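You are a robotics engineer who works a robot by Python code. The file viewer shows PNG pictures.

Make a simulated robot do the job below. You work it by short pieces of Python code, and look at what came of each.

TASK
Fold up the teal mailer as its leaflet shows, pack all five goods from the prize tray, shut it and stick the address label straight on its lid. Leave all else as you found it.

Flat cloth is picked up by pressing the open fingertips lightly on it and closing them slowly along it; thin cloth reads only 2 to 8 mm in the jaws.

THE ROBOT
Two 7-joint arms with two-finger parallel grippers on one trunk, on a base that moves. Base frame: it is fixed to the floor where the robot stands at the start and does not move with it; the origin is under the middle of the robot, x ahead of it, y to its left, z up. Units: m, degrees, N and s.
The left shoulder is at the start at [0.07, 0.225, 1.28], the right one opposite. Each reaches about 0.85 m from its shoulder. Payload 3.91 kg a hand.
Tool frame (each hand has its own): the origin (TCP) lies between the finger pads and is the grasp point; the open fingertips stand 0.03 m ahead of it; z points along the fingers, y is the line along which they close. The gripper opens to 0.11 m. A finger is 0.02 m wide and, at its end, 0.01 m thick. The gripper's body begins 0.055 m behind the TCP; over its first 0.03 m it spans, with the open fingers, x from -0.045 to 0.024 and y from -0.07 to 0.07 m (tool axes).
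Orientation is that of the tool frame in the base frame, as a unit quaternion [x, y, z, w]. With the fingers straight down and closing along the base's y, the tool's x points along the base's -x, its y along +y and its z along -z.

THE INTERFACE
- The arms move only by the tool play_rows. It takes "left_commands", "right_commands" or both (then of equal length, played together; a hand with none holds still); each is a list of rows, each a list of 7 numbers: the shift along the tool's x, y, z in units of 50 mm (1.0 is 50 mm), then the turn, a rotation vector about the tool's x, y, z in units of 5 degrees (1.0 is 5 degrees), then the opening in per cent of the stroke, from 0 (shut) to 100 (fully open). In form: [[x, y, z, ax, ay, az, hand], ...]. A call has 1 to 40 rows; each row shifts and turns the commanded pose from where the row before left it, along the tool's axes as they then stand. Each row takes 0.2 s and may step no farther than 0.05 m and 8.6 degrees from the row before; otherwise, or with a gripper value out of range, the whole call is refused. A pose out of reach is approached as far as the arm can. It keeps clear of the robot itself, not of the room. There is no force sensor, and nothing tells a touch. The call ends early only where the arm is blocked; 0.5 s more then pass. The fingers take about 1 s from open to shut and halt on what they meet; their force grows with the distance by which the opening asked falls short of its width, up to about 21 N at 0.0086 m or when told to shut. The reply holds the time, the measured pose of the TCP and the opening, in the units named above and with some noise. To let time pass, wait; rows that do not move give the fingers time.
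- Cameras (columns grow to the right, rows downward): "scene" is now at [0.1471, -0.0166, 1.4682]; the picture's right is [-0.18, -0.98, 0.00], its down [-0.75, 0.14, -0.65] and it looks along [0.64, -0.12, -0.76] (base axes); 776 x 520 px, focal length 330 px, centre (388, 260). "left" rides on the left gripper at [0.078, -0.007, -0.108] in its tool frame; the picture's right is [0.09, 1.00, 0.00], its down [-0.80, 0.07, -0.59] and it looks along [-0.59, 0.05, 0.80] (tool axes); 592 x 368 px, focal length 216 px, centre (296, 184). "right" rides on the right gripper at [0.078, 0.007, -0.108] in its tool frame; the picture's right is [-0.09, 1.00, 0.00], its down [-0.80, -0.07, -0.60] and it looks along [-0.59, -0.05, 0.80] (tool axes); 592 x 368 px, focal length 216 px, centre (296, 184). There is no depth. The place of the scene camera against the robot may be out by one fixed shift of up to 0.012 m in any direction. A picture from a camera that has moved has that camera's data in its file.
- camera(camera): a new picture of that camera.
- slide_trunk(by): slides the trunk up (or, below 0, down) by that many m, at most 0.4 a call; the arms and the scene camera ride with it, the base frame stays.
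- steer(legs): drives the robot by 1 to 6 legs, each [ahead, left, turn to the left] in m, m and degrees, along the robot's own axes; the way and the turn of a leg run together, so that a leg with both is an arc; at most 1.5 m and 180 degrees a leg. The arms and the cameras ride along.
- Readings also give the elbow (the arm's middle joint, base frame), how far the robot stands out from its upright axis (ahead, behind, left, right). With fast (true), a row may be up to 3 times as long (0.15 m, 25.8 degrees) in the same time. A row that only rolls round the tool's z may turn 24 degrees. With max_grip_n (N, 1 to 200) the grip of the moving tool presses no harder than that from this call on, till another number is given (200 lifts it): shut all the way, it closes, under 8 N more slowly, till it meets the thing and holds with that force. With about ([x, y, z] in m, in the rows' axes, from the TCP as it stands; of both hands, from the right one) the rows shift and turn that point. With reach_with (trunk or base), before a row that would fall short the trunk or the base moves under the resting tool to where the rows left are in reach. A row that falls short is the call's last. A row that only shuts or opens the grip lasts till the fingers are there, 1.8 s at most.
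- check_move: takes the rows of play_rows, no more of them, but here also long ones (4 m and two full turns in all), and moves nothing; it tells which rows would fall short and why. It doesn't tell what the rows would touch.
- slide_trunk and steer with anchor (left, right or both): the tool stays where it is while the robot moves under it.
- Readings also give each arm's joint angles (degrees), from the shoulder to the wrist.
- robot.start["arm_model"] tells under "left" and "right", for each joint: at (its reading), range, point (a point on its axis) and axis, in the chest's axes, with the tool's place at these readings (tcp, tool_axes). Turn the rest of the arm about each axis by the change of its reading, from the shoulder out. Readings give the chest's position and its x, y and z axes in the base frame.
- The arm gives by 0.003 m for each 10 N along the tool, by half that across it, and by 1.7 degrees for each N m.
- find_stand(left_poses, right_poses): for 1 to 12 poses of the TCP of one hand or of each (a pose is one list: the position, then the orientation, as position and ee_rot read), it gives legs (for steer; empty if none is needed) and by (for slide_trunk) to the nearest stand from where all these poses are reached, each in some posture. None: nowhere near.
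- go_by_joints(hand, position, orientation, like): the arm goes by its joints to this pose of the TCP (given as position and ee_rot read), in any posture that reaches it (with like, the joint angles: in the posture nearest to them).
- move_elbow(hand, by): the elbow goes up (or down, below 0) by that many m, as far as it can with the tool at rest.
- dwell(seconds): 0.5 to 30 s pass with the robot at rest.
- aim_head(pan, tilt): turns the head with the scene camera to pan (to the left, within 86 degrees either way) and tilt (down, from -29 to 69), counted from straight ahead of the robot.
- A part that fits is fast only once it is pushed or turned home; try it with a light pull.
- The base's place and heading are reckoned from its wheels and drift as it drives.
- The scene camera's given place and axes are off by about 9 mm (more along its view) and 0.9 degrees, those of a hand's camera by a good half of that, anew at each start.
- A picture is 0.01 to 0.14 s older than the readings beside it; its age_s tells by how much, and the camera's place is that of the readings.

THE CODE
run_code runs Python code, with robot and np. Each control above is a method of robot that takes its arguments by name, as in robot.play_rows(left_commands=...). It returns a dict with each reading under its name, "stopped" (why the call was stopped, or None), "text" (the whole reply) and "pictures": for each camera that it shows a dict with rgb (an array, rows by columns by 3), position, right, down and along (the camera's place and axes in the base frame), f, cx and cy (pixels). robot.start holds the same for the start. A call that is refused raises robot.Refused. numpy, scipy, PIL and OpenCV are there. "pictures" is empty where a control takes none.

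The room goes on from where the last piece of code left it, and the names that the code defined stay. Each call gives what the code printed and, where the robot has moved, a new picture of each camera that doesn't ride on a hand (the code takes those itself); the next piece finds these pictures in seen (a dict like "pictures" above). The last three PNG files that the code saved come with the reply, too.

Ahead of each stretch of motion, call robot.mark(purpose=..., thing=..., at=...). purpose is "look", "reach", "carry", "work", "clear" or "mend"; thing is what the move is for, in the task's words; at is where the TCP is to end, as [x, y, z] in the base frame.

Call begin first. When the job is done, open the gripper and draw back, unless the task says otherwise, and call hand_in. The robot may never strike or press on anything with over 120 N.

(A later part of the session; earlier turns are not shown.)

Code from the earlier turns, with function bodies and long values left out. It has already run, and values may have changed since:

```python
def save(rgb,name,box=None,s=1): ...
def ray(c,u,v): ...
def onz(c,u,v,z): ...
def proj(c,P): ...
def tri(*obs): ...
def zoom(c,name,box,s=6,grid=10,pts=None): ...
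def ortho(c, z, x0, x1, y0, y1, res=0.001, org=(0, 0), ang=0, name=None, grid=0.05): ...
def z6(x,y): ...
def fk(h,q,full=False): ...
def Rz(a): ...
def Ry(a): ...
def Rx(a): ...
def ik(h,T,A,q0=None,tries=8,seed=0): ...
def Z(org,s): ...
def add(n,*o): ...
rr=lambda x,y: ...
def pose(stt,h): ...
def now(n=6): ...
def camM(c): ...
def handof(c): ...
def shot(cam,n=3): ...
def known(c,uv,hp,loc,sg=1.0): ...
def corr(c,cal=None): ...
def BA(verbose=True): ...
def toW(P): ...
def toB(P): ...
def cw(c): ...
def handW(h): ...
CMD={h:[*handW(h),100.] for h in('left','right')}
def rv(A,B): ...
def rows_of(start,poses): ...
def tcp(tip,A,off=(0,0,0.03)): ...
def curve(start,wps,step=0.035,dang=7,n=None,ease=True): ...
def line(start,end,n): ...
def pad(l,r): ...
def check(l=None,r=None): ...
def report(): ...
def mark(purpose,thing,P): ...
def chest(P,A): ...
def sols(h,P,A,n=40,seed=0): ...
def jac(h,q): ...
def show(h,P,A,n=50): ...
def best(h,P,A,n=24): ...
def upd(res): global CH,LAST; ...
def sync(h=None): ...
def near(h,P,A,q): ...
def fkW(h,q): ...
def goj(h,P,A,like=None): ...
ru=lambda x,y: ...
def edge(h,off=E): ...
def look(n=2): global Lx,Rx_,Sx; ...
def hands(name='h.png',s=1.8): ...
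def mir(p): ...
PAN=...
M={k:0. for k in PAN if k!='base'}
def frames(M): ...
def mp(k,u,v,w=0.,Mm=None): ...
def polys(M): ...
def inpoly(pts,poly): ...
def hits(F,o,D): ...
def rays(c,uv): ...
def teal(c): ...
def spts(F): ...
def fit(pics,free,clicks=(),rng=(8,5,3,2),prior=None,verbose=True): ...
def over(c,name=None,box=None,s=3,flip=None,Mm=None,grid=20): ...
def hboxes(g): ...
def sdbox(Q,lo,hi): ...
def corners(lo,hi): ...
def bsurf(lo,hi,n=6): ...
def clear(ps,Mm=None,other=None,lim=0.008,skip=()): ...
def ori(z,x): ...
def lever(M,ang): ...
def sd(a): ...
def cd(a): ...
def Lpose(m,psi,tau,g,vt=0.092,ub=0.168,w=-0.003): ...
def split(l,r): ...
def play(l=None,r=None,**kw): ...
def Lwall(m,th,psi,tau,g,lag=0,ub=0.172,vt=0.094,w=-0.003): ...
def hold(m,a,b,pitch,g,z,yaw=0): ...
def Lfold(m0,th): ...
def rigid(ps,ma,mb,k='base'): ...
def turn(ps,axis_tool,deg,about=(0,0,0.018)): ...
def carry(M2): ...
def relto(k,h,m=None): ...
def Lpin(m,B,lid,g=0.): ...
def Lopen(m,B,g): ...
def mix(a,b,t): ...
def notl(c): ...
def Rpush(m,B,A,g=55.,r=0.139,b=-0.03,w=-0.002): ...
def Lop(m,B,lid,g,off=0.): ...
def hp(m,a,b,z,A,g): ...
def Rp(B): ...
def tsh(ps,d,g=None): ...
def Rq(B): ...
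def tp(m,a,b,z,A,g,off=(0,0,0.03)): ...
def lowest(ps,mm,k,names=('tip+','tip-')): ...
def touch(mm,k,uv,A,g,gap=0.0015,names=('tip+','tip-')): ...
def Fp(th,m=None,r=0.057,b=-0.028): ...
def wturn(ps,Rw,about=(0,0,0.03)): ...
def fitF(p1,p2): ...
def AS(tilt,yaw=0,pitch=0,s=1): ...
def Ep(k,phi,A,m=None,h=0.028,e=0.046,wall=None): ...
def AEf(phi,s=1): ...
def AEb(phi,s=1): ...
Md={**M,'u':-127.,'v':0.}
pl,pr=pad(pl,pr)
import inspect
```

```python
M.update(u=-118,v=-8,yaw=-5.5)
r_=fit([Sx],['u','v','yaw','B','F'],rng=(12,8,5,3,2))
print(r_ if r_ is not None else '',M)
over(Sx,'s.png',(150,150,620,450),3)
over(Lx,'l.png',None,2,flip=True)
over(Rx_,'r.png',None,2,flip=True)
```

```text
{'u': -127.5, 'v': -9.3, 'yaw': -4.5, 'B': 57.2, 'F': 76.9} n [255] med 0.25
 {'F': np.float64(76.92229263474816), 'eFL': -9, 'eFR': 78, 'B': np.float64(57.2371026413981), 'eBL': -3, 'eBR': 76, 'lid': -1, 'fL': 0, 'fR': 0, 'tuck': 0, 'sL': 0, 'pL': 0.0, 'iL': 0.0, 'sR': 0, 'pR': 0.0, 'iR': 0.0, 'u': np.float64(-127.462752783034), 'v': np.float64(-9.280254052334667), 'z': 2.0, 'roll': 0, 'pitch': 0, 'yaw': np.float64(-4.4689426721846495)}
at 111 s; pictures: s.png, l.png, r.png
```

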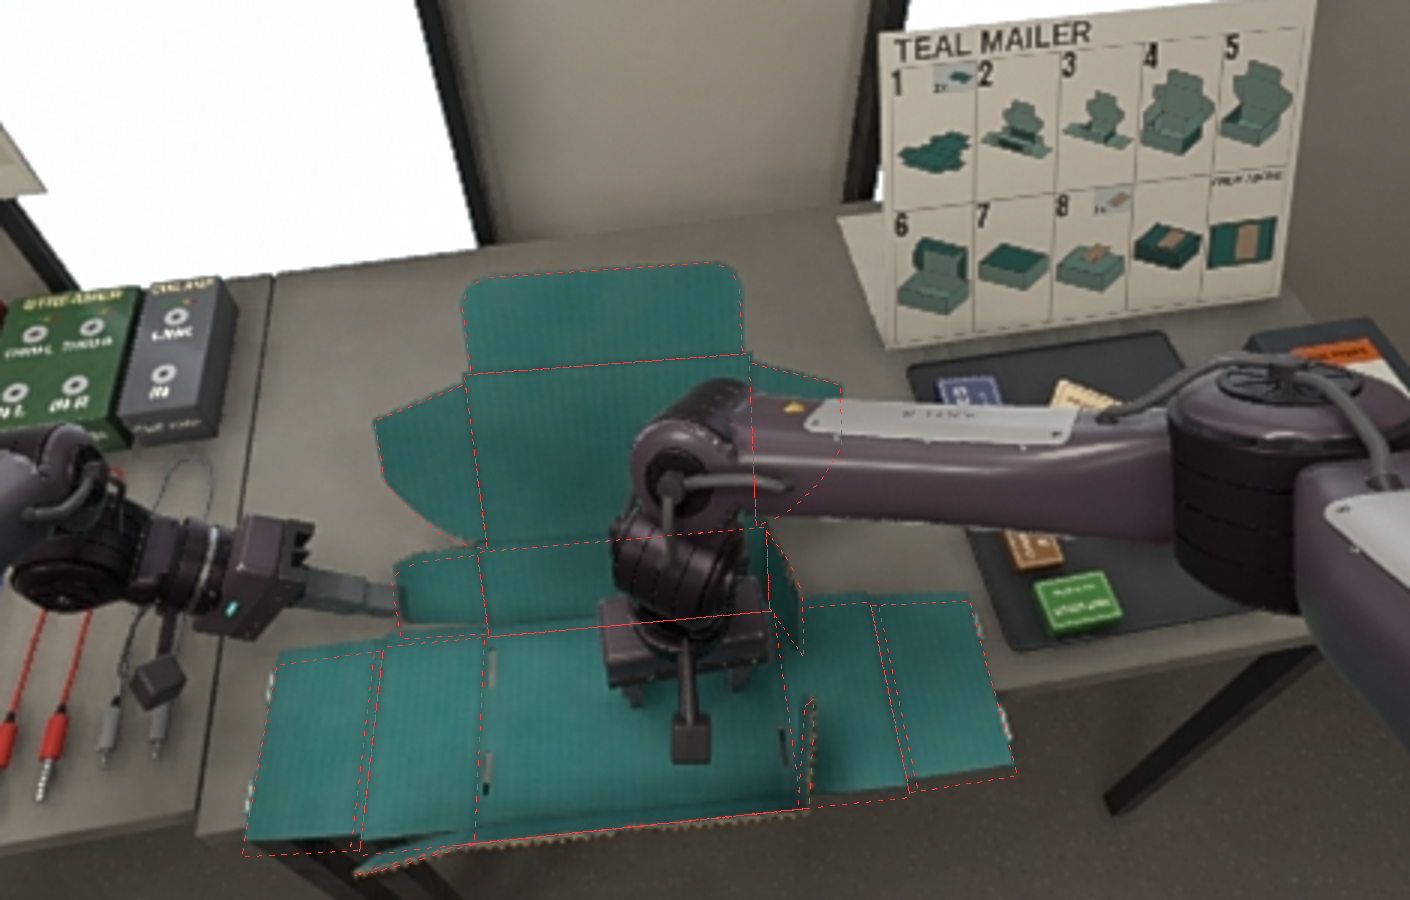

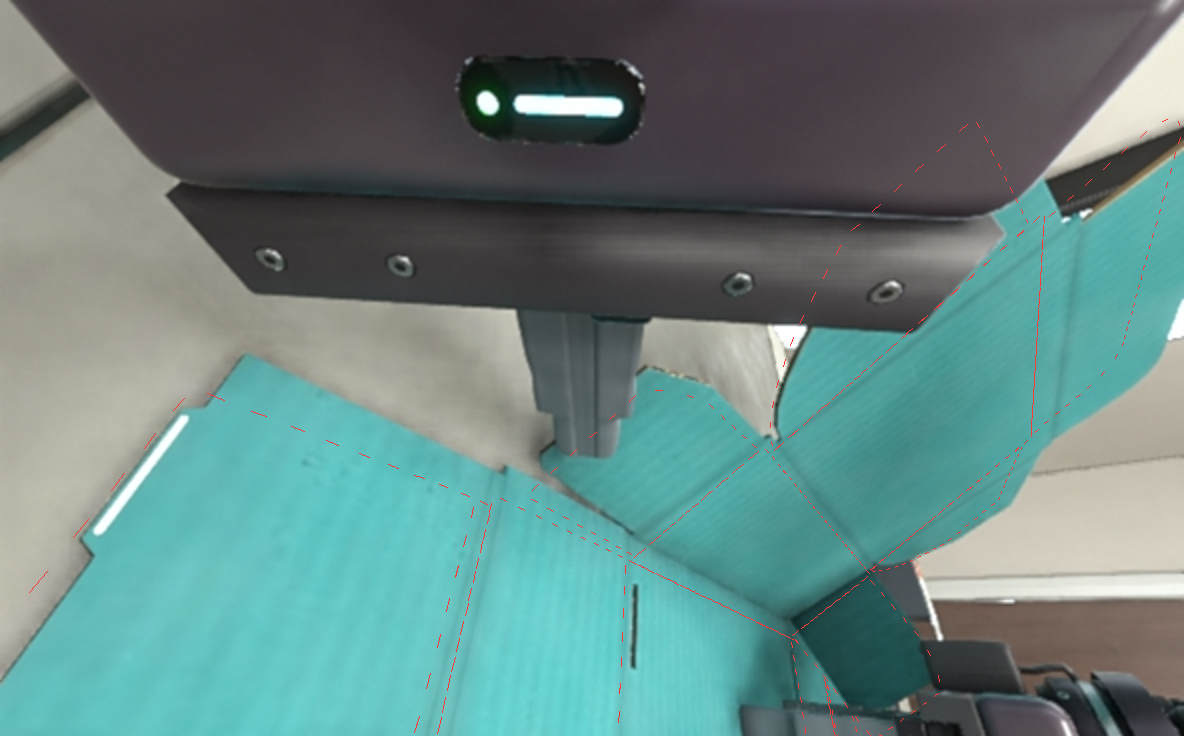

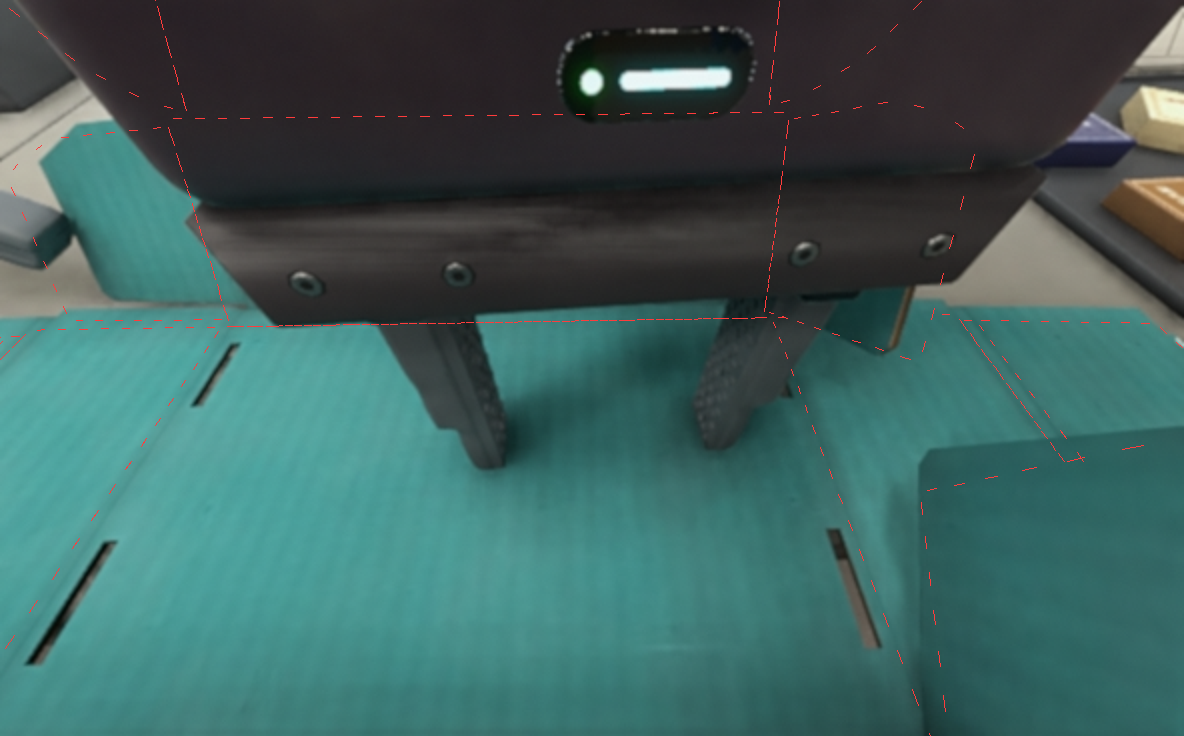

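```python
M.update(u=-117,v=-8,yaw=-5,B=62)
z_=Z((150,150),3)
cl=[(Sx,z_(278,652),'iL',(0.068,0.2775)),(Sx,z_(245,839),'iL',(-0.068,0.2775)),(Sx,z_(968,592),'iR',(0.068,-0.2775)),(Sx,z_(1013,765),'iR',(-0.068,-0.2775)),
(Lx,ru(245,353),'iL',(0.068,0.2775)),(Lx,ru(507,465),'sL',(0.075,0.196)),(Lx,ru(648,366),'eBL',(0.1335,0.1825)),(Lx,ru(541,460),'eBL',(0.078,0.1825)),
(Sx,z_(373,420),'fL',(0.267,0.174)),(Sx,z_(842,385),'fR',(0.267,-0.174))]
fit([Sx],['u','v','yaw','B','F','lid','eBL'],clicks=cl,rng=(5,3,2))
print(M)
over(Sx,'s.png',(150,150,620,450),3)
over(Lx,'l.png',None,2,flip=True)
over(Rx_,'r.png',None,2,flip=True)
```

```text
{'u': -118.8, 'v': -10.2, 'yaw': -4.7, 'B': 61.9, 'F': 70.8, 'lid': -1.0, 'eBL': -8.1} n [215] med 0.22
{'F': np.float64(70.80971152473903), 'eFL': -9, 'eFR': 78, 'B': np.float64(61.935576510431346), 'eBL': np.float64(-8.050915148298106), 'eBR': 76, 'lid': np.float64(-0.9740634556266721), 'fL': 0, 'fR': 0, 'tuck': 0, 'sL': 0, 'pL': 0.0, 'iL': 0.0, 'sR': 0, 'pR': 0.0, 'iR': 0.0, 'u': np.float64(-118.75256921433633), 'v': np.float64(-10.229448856710897), 'z': 2.0, 'roll': 0, 'pitch': 0, 'yaw': np.float64(-4.6855812646956085)}
at 111 s; pictures: s.png, l.png, r.png
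```

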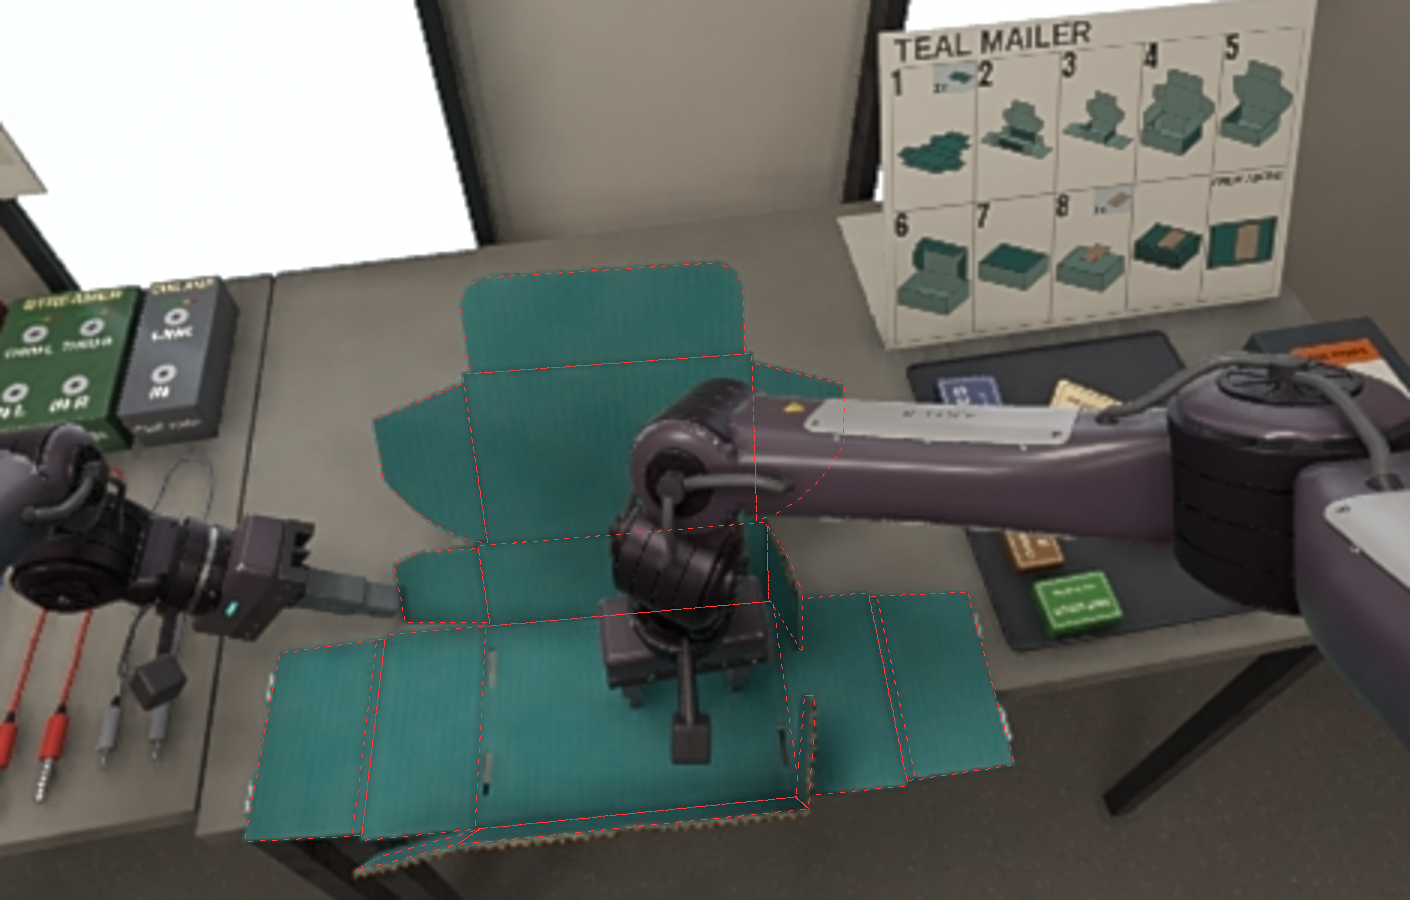

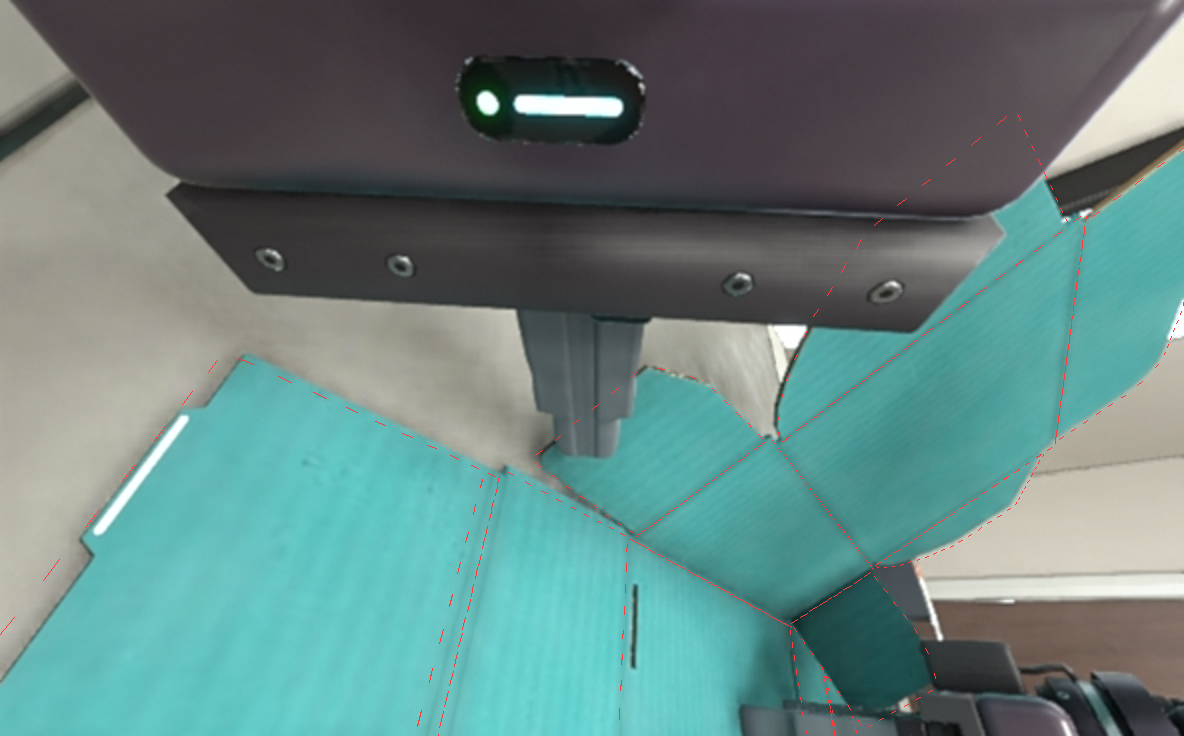

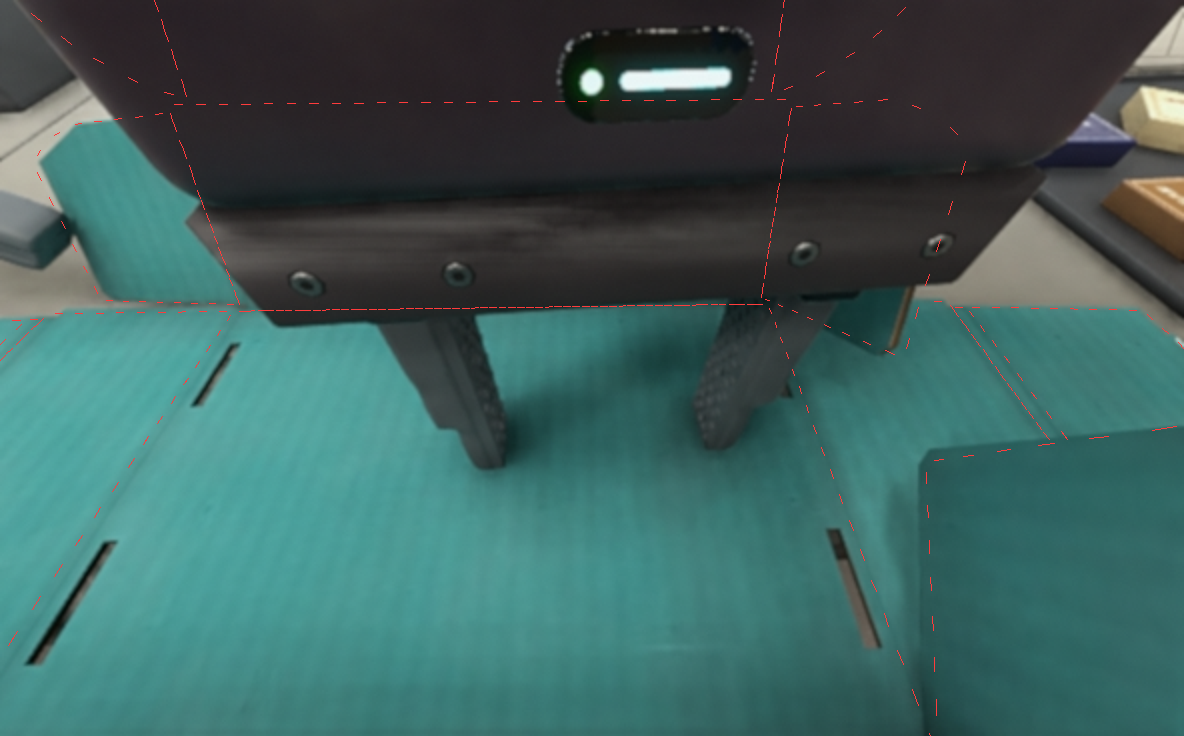

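```python
M.update(eBL=-4,F=71)
for f in [-30,-20,-10,2,30,60,90,120,150,156]:
    w=np.interp(f,[0,60,150],[63,70,65])
    o=Ep('eBL',f,AEb(f,-1),h=0.034,wall=w)
    print(f,np.round(o[0][0],3),np.round(o[0][0]+o[0][1][:,2]*0.03,3),np.round(o[0][1][:,2],2),np.round(o[0][1][:,0],2), o[1] if not isinstance(o[1],dict) else '')
print(CMD['left'][0],CMD['right'][0])
print(inspect.getdoc(clear))
```

```text
-30 [0.023 0.144 0.03 ] [0.021 0.12  0.013] [-0.06 -0.81 -0.59] [-1.    0.07  0.  ] 
-20 [0.018 0.152 0.033] [0.017 0.128 0.015] [-0.06 -0.81 -0.59] [-1.    0.07  0.  ] 
-10 [0.012 0.158 0.037] [0.01  0.134 0.019] [-0.06 -0.81 -0.59] [-1.    0.07  0.  ] 
2 [0.002 0.164 0.042] [0.    0.14  0.024] [-0.05 -0.81 -0.59] [-1.    0.06  0.  ] 
30 [-0.027  0.167  0.055] [-0.026  0.143  0.037] [ 0.03 -0.8  -0.6 ] [-1.   -0.03  0.  ] 
60 [-0.055  0.156  0.064] [-0.051  0.133  0.045] [ 0.14 -0.78 -0.62] [-0.98 -0.17  0.  ] 
90 [-0.071  0.132  0.07 ] [-0.064  0.11   0.051] [ 0.25 -0.72 -0.65] [-0.95 -0.33  0.  ] 
120 [-0.072  0.101  0.071] [-0.062  0.082  0.05 ] [ 0.32 -0.66 -0.68] [-0.9  -0.44  0.  ] 
150 [-0.062  0.08   0.067] [-0.051  0.062  0.046] [ 0.37 -0.6  -0.71] [-0.85 -0.53  0.  ] 
156 [-0.059  0.076  0.066] [-0.048  0.059  0.044] [ 0.38 -0.58 -0.72] [-0.84 -0.55  0.  ] 
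[-0.01470032  0.17909099  0.04331679] [-0.11571363 -0.05163729  0.0255    ]
None
at 111 s; pictures: none, as the robot has not moved
```

```python
def eb(f): return Ep('eBL',f,AEb(f,-1),h=0.034,wall=np.interp(f,[0,60,150],[63,70,66]))[0]
A0=CMD['left'][1]
s0=CMD['left']
p1=(np.array([-0.010,0.203,0.049]),A0,0)
p2=(np.array([0.014,0.200,0.046]),A0,0)
p3=(np.array([0.018,0.175,0.040]),A0,0)
pa=curve(s0,[p1,p2,p3,eb(-8)],n=7)
sw=[eb(f) for f in [6,22,38,54,70,86,102,118,132,144,152,157]]
for i,p_ in enumerate(pa): print(i,np.round(p_[0],3))
print(clear(pa,M,CMD['right'],skip=()))
print(clear(sw,M,CMD['right'],skip=('eBL',)))
print(check(pa+sw,None))
```

```text
0 [-0.014  0.191  0.046]
1 [-0.01   0.203  0.049]
2 [0.004 0.202 0.048]
3 [0.015 0.198 0.045]
4 [0.018 0.182 0.041]
5 [0.015 0.167 0.038]
6 [0.01  0.16  0.037]
Traceback (most recent call last):
  File "code78", line 10, in <module>
    print(clear(pa,M,CMD['right'],skip=()))
          ~~~~~^^^^^^^^^^^^^^^^^^^^^^^^^^^
  File "code26", line 22, in clear
    P,A,g=ps; F=frames(Mm or M); out=[]; hb=hboxes(g)
    ^^^^^
ValueError: too many values to unpack (expected 3)
at 111 s; pictures: none, as the robot has not moved
```

```python
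def clr(ps,Mm=None,other=None,lim=0.008,skip=()):
    for i,p_ in enumerate(ps):
        o=clear(p_,Mm,other if not isinstance(other,list) else other[i],lim,skip)
        if o: print(i,o)
clr(pa,M,CMD['right'])
print('--')
clr(sw,M,CMD['right'],skip=('eBL',))
print(check(pa+sw,None))
```

```text
Traceback (most recent call last):
  File "code79", line 5, in <module>
    clr(pa,M,CMD['right'])
    ~~~^^^^^^^^^^^^^^^^^^^
  File "code79", line 3, in clr
    o=clear(p_,Mm,other if not isinstance(other,list) else other[i],lim,skip)
  File "code26", line 33, in clear
    Q2=(Q-other[0])@other[1]
       ~~~~~~~~~~~~^~~~~~~~~
ValueError: matmul: Input operand 1 does not have enough dimensions (has 0, gufunc core with signature (n?,k),(k,m?)->(n?,m?) requires 1)
at 111 s; pictures: none, as the robot has not moved
```

```python
print(type(CMD['right']),[np.shape(x_) for x_ in CMD['right']])
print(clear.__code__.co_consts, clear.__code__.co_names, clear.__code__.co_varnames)
print(clear(pa[0],M,tuple(CMD['right'])))
```

```text
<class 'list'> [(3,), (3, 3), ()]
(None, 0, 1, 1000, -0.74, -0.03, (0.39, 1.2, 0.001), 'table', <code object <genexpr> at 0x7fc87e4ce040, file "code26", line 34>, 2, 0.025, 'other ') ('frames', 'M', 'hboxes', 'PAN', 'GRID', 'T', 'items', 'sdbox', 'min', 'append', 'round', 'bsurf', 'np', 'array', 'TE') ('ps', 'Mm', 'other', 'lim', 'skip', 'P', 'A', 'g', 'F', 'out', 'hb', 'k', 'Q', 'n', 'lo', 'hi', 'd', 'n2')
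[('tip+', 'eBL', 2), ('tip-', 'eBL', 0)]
at 111 s; pictures: none, as the robot has not moved
```

```python
def C(h): return tuple(CMD[h])
clr(pa,M,C('right'))
print('--')
clr(sw,M,C('right'),skip=('eBL',))
print(check(pa+sw,None))
```

```text
0 [('tip+', 'eBL', 2), ('tip-', 'eBL', 0)]
4 [('fin-', 'eBL', 6)]
5 [('tip-', 'eBL', 7), ('fin-', 'eBL', 2)]
6 [('tip+', 'eBL', 8), ('tip-', 'eBL', 5), ('fin+', 'eBL', 4), ('fin-', 'eBL', -3)]
--
every row is in reach
at 111 s; pictures: scene
```

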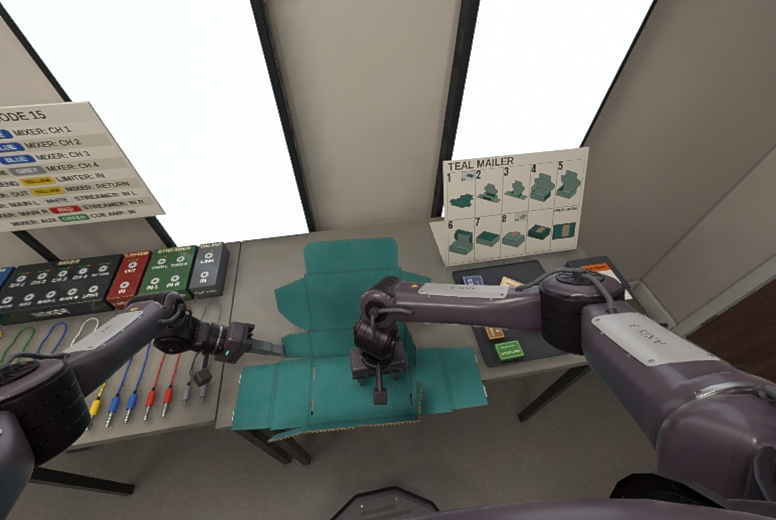

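```python
p2=(np.array([0.017,0.200,0.045]),A0,0)
p3=(np.array([0.022,0.175,0.039]),A0,0)
pa=curve(s0,[p1,p2,p3,eb(-8)],n=7)
mark('mend','teal mailer: left back ear',pa[-1][0])
play(l=pa[:-1],quiet=True) if False else None
mark('work','teal mailer: fold left back ear in',sw[-1][0])
play(l=pa+sw)
look()
Mt=dict(M); Mt.update(eBL=152,B=66)
over(Sx,'s.png',(150,150,620,450),3,Mm=Mt)
hands()
```

```text
left TCP [-0.0616  0.0745  0.065 ] err mm [-2.  -1.4 -0.2] deg [-0.1  0.1 -0.2] open 0.0 q [24.2, 44.0, -63.9, 91.2, -23.2, -11.0, 129.7]
right TCP [-0.112  -0.0528  0.033 ] err mm [ 3.7 -1.1  7.5] deg [-0.  -0.4 -0.1] open 0.0666 q [54.0, 18.0, -92.8, 75.6, -65.7, -29.5, 142.6]
at 115 s; pictures: scene, s.png, h.png
```

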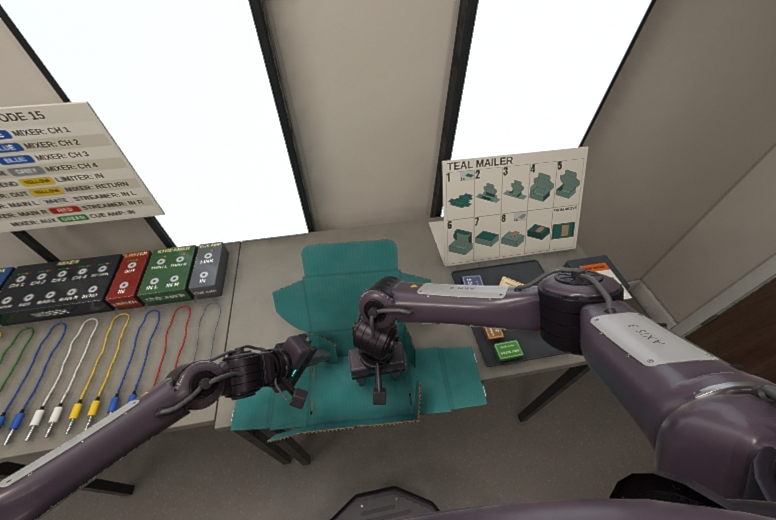

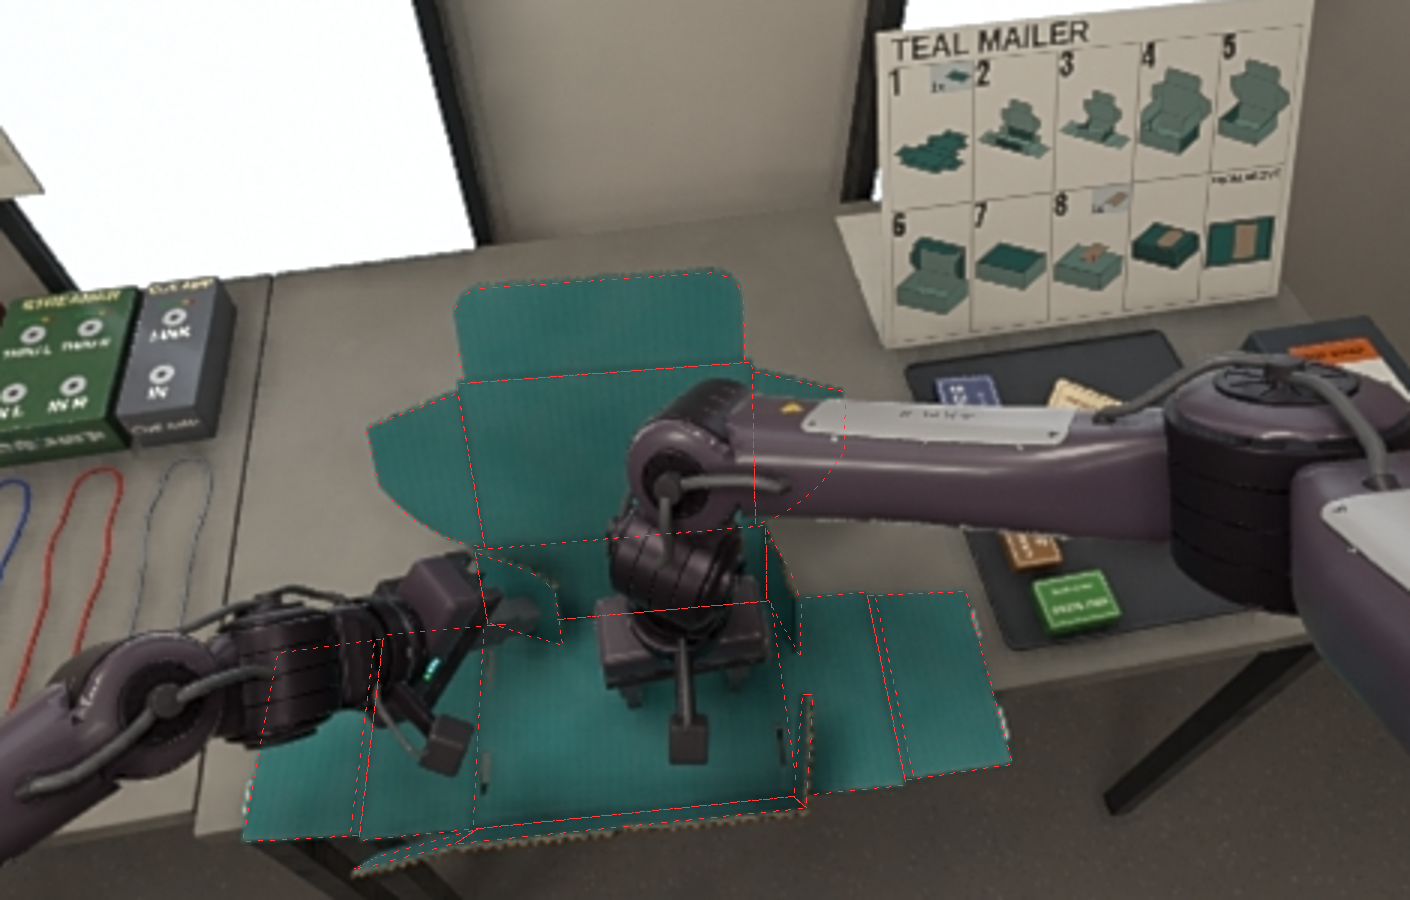

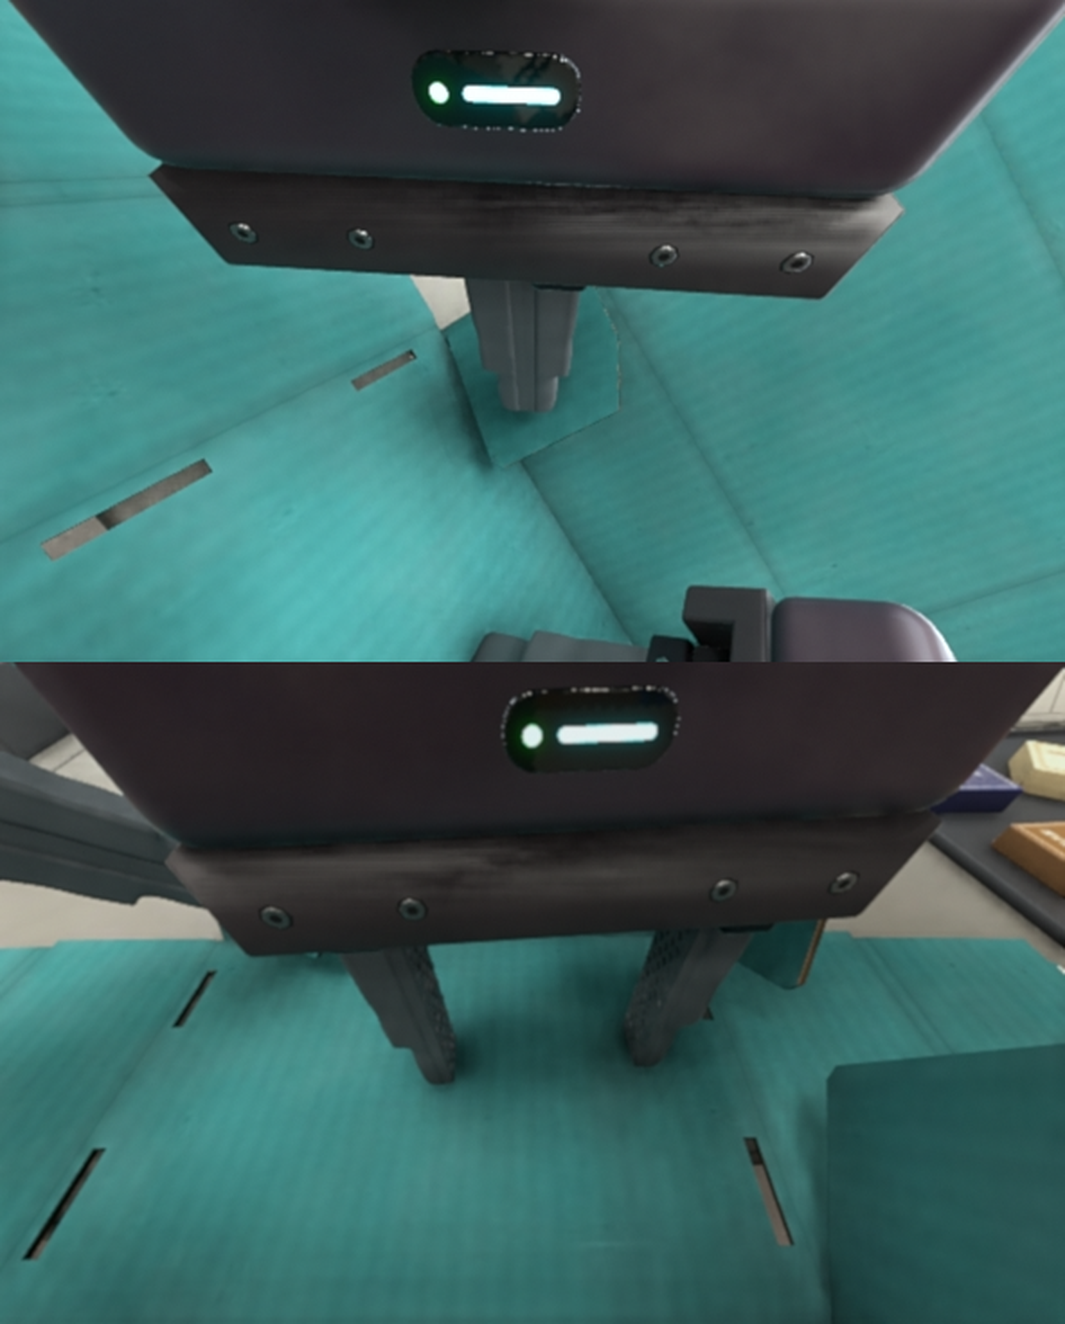

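```python
def ef(f): return Ep('eFL',f,AEf(f,-1),wall=np.interp(f,[0,60,150],[72,78,70]))[0]
for f in [-30,-20,-10,2,30,60,90,120,150,156]:
    o=ef(f)
    print(f,np.round(o[0],3),np.round(o[0]+o[1][:,2]*0.03,3),np.round(o[1][:,2],2),np.round(o[1][:,0],2))
print(np.round(mp('eFL',-0.079,0.1825),3),np.round(mp('eFL',-0.1345,0.1825),3),np.round(mp('eFL',-0.1505,0.113),3))
M.update(eBL=76,B=64)
```

```text
-30 [-0.236  0.161  0.039] [-0.228  0.142  0.016] [ 0.24 -0.62 -0.75] [-0.95  0.   -0.31]
-20 [-0.227  0.168  0.041] [-0.22   0.149  0.019] [ 0.24 -0.62 -0.75] [-0.95  0.   -0.31]
-10 [-0.217  0.172  0.045] [-0.21   0.154  0.022] [ 0.24 -0.62 -0.75] [-0.95  0.   -0.31]
2 [-0.206  0.175  0.048] [-0.199  0.156  0.025] [ 0.24 -0.62 -0.75] [-0.95  0.   -0.31]
30 [-0.183  0.174  0.054] [-0.177  0.155  0.032] [ 0.2  -0.62 -0.76] [-0.97  0.   -0.25]
60 [-0.159  0.159  0.059] [-0.155  0.14   0.036] [ 0.15 -0.63 -0.76] [-0.98  0.   -0.2 ]
90 [-0.149  0.135  0.063] [-0.146  0.115  0.041] [ 0.11 -0.64 -0.76] [-0.99  0.   -0.14]
120 [-0.151  0.112  0.066] [-0.15   0.094  0.042] [ 0.04 -0.62 -0.78] [-1.    0.   -0.05]
150 [-0.165  0.091  0.064] [-0.166  0.073  0.04 ] [-0.03 -0.6  -0.8 ] [-1.    0.    0.04]
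156 [-0.169  0.087  0.062] [-0.17   0.07   0.038] [-0.05 -0.59 -0.81] [-1.    0.    0.06]
[-0.19   0.178  0.002] [-0.208  0.179  0.055] [-0.209  0.111  0.073]
at 115 s; pictures: none, as the robot has not moved
```

```python
s0=C('left')
def off(p_,d,g=None): return (p_[0]+np.array(d),p_[1],p_[2] if g is None else g)
Af=ef(-20)[1]
Amid=mixA(eb(90)[1],Af,0.5) if 'mixA' in globals() else None
from scipy.spatial.transform import Rotation as Rot, Slerp
def slerp(A1,A2,k): return Slerp([0,1],Rot.from_matrix([A1,A2]))([k]).as_matrix()[0]
Amid=slerp(eb(110)[1],Af,0.5)
wps=[off(eb(130),(-0.003,0,0)),off(eb(100),(-0.008,0.004,0)),(np.array([-0.11,0.165,0.068]),Amid,0),(np.array([-0.175,0.222,0.058]),Af,0),(np.array([-0.225,0.222,0.048]),Af,0),(np.array([-0.236,0.19,0.044]),Af,0),ef(-18)]
pa=curve(s0,wps,step=0.035,dang=7)
sw=[ef(f) for f in [-4,12,28,44,60,76,92,108,124,138,148,155,158]]
for i,p_ in enumerate(pa): print(i,np.round(p_[0],3))
clr(pa,M,C('right'))
print('--')
clr(sw,M,C('right'),skip=('eFL',))
print(check(pa+sw,None))
```

```text
0 [-0.066  0.082  0.068]
1 [-0.076  0.102  0.07 ]
2 [-0.084  0.131  0.071]
3 [-0.096  0.148  0.07 ]
4 [-0.11   0.165  0.068]
5 [-0.13   0.19   0.065]
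6 [-0.155  0.214  0.061]
7 [-0.182  0.222  0.057]
8 [-0.217  0.222  0.05 ]
9 [-0.233  0.207  0.045]
10 [-0.233  0.179  0.043]
11 [-0.225  0.169  0.042]
0 [('fin+', 'eBL', 3)]
1 [('tip+', 'eBL', 6), ('fin+', 'eBL', -3), ('fin-', 'eBL', 1)]
2 [('tip+', 'eBL', -4), ('tip-', 'eBL', -5), ('fin-', 'eBL', 2)]
3 [('tip-', 'eBL', 5)]
--
every row is in reach
at 115 s; pictures: scene
```

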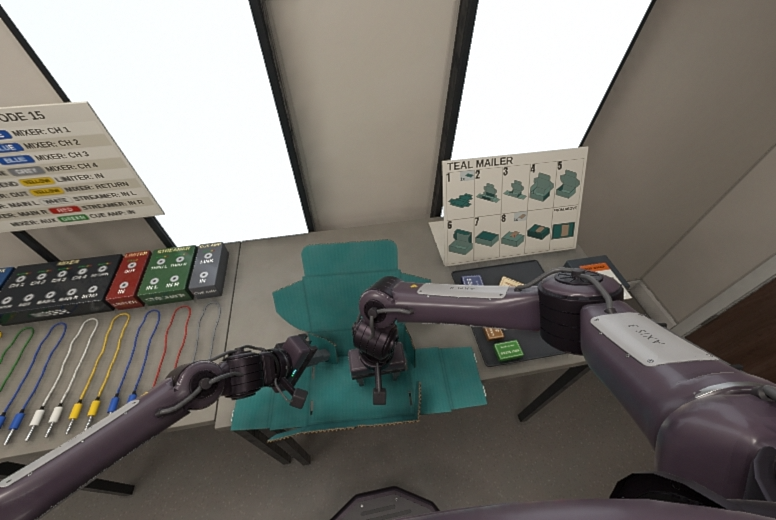

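```python
mark('work','teal mailer: fold left front ear in',sw[-1][0])
play(l=pa+sw)
look()
Mt=dict(M); Mt.update(eFL=152,F=70)
over(Sx,'s.png',(150,150,620,450),3,Mm=Mt)
hands()
```

```text
left TCP [-0.1707  0.0856  0.061 ] err mm [-0.5 -0.7 -0.7] deg [-0.2 -0.1  0.1] open 0.0 q [31.2, 48.8, -71.2, 96.1, -46.5, -3.6, 116.1]
right TCP [-0.1121 -0.0527  0.033 ] err mm [ 3.6 -1.   7.5] deg [-0.  -0.4 -0.1] open 0.0666 q [54.0, 18.0, -92.8, 75.7, -65.8, -29.5, 142.7]
at 121 s; pictures: scene, s.png, h.png
```

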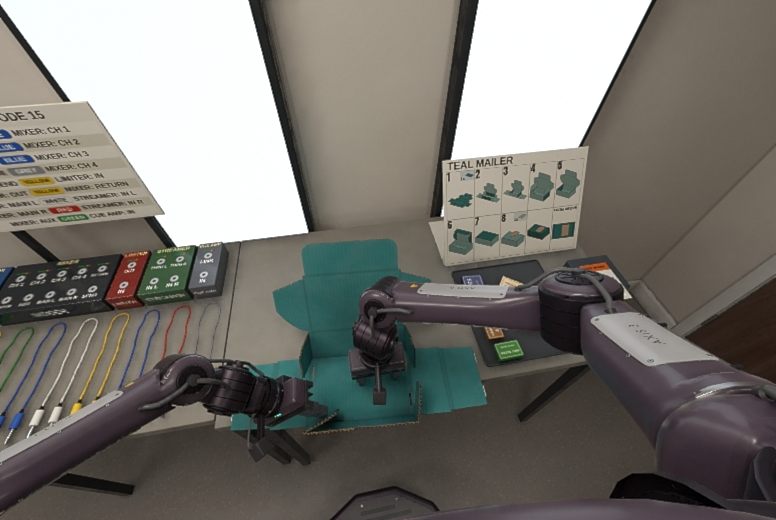

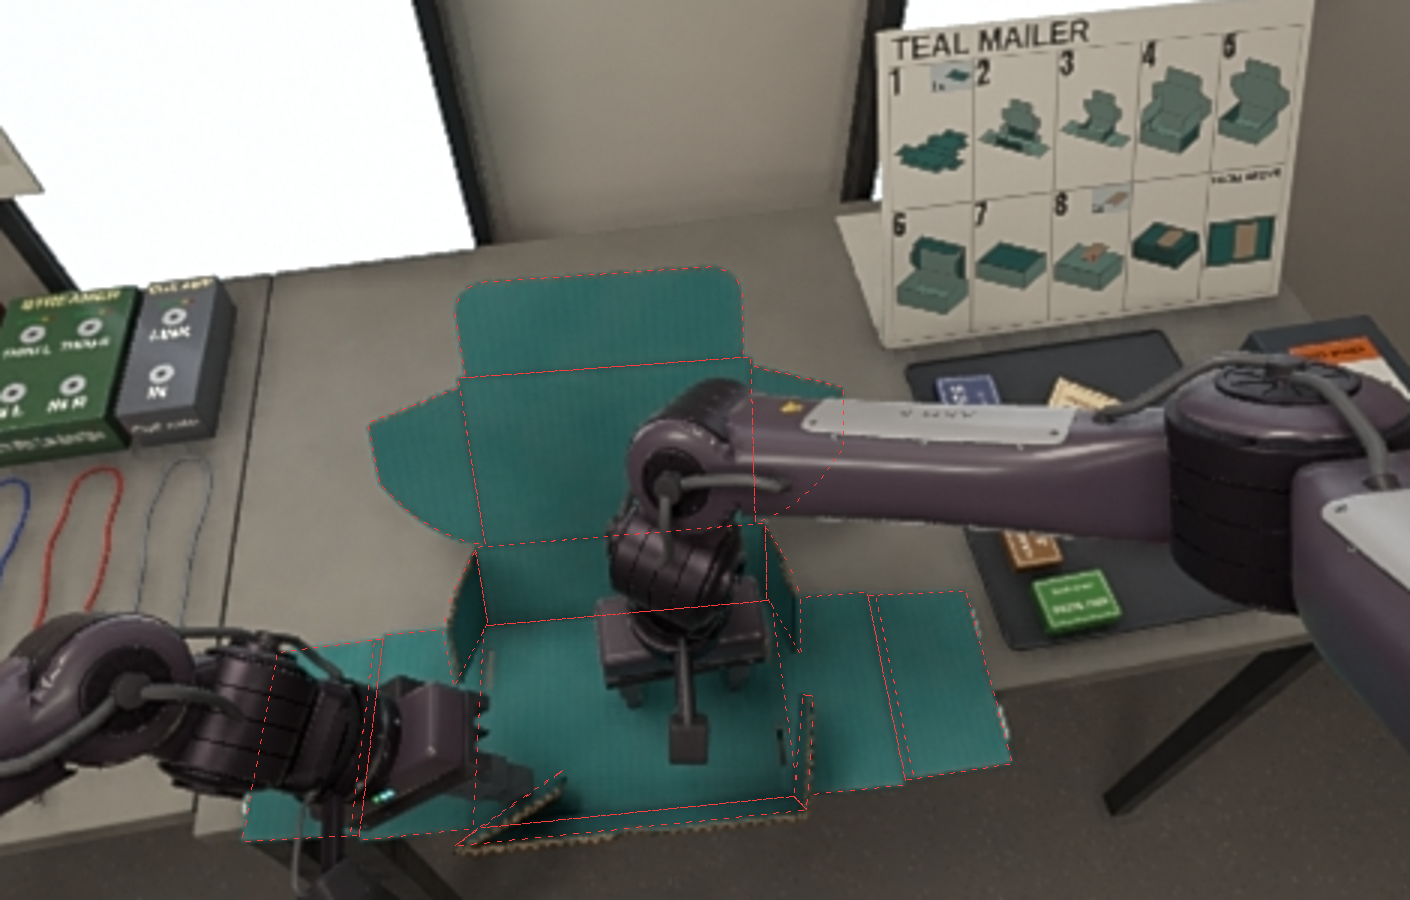

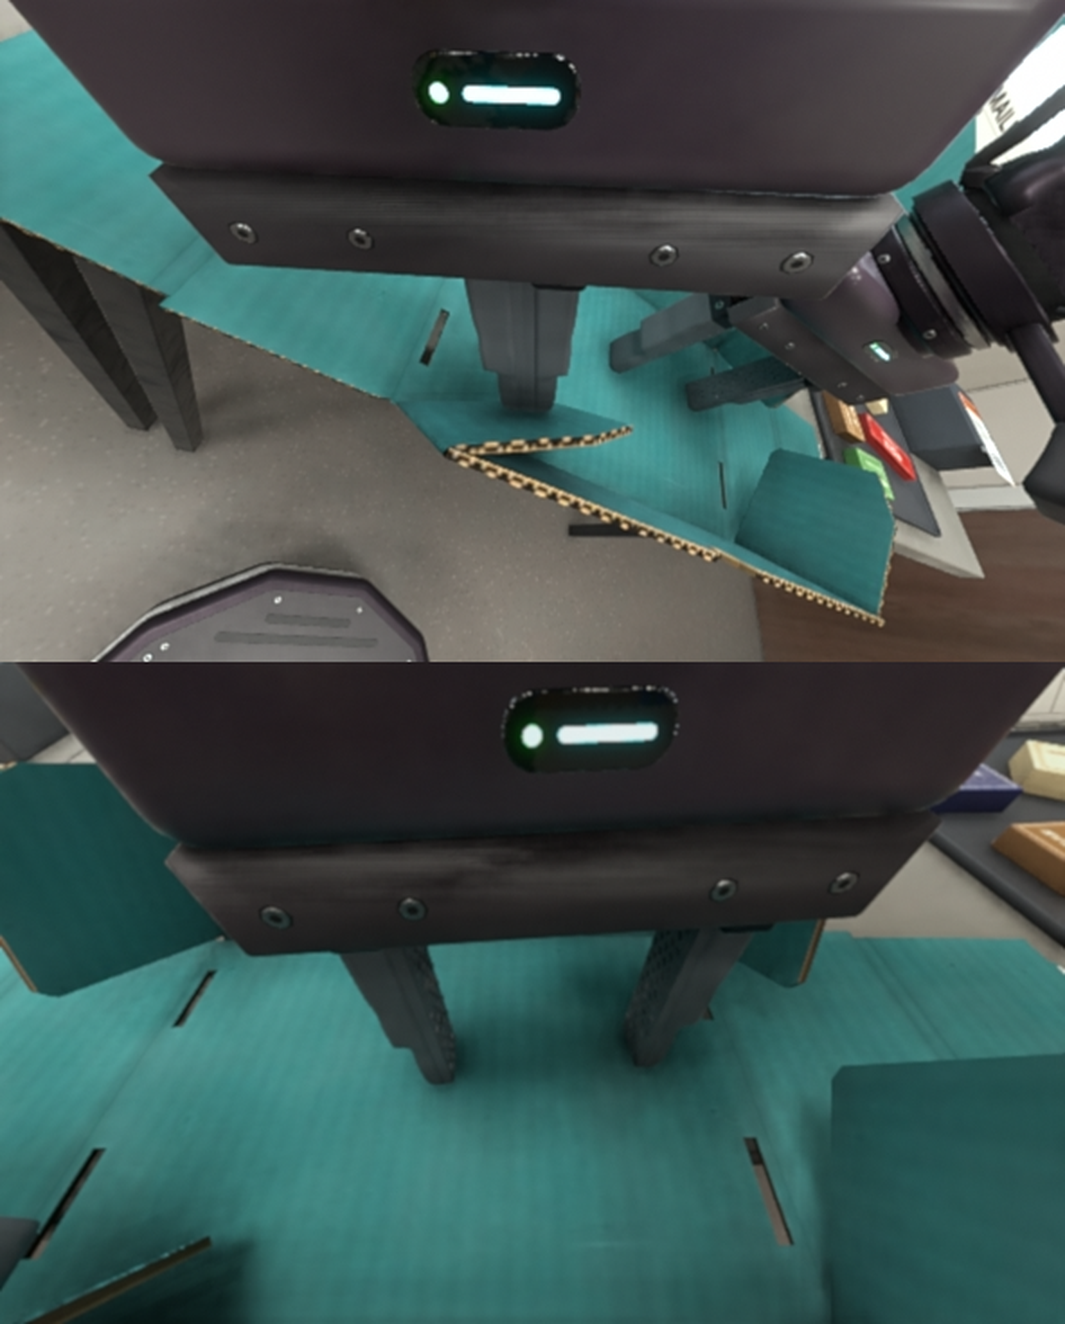

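```python
for b_ in hboxes(0): print(b_)
print(hboxes(40)[:4])
for args in [(50,0,0,-1),(50,0,12,-1),(50,10,0,-1),(50,0,0,1),(50,0,12,1)]:
    A_=AS(*args); print(args,'x',np.round(A_[:,0],2),'y',np.round(A_[:,1],2),'z',np.round(A_[:,2],2))
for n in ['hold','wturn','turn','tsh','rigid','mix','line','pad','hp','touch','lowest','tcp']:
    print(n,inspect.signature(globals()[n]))
zoom(Rx_,'z.png',(0,0,592,368),2) if False else None
fit([Sx],['u','v','yaw','B','eBL','eBR','eFR'],rng=(4,3,2))
print(M)
```

```text
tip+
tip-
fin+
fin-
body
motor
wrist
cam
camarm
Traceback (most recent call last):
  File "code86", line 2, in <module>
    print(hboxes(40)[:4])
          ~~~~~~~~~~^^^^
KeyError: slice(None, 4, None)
at 121 s; pictures: none, as the robot has not moved
```

```python
for k_,v_ in hboxes(40).items(): print(k_,v_)
for args in [(50,0,0,-1),(50,0,12,-1),(50,10,0,-1),(50,0,0,1),(50,0,12,1)]:
    A_=AS(*args); print(args,'x',np.round(A_[:,0],2),'y',np.round(A_[:,1],2),'z',np.round(A_[:,2],2))
M0=dict(M)
fit([Sx],['u','v','yaw','B','eBL','eBR','eFR'],rng=(4,3,2))
print(M)
```

```text
tip+ (array([-0.01 ,  0.022,  0.008]), array([0.01 , 0.032, 0.03 ]))
tip- (array([-0.01 , -0.032,  0.008]), array([ 0.01 , -0.022,  0.03 ]))
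fin+ (array([-0.01 ,  0.022, -0.055]), array([0.01 , 0.037, 0.008]))
fin- (array([-0.01 , -0.037, -0.055]), array([ 0.01 , -0.022,  0.008]))
body (array([-0.024, -0.07 , -0.12 ]), array([ 0.024,  0.07 , -0.055]))
motor (array([-0.046, -0.017, -0.125]), array([-0.024,  0.017, -0.058]))
wrist (array([-0.042, -0.042, -0.24 ]), array([ 0.042,  0.042, -0.12 ]))
cam (array([ 0.062, -0.022, -0.142]), array([ 0.105,  0.022, -0.095]))
camarm (array([ 0.04 , -0.012, -0.15 ]), array([ 0.08 ,  0.012, -0.125]))
(50, 0, 0, -1) x [-1.  0.  0.] y [ 0.    0.64 -0.77] z [ 0.   -0.77 -0.64]
(50, 0, 12, -1) x [-0.98  0.   -0.21] y [ 0.16  0.64 -0.75] z [ 0.13 -0.77 -0.63]
(50, 10, 0, -1) x [-0.98  0.17  0.  ] y [ 0.11  0.63 -0.77] z [-0.13 -0.75 -0.64]
(50, 0, 0, 1) x [-1.  0.  0.] y [0.   0.64 0.77] z [ 0.    0.77 -0.64]
(50, 0, 12, 1) x [-0.98  0.   -0.21] y [-0.16  0.64  0.75] z [ 0.13  0.77 -0.63]
{'u': -119.5, 'v': -10.2, 'yaw': -4.6, 'B': 64.1, 'eBL': 83.4, 'eBR': 83.2, 'eFR': 105.7} n [200] med 0.34
{'F': 71, 'eFL': -9, 'eFR': np.float64(105.72550563590258), 'B': np.float64(64.12911904760885), 'eBL': np.float64(83.35928350804458), 'eBR': np.float64(83.22261131008838), 'lid': np.float64(-0.9740634556266721), 'fL': 0, 'fR': 0, 'tuck': 0, 'sL': 0, 'pL': 0.0, 'iL': 0.0, 'sR': 0, 'pR': 0.0, 'iR': 0.0, 'u': np.float64(-119.50018793979672), 'v': np.float64(-10.161154621001517), 'z': 2.0, 'roll': 0, 'pitch': 0, 'yaw': np.float64(-4.634559231136332)}
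at 121 s; pictures: none, as the robot has not moved
```

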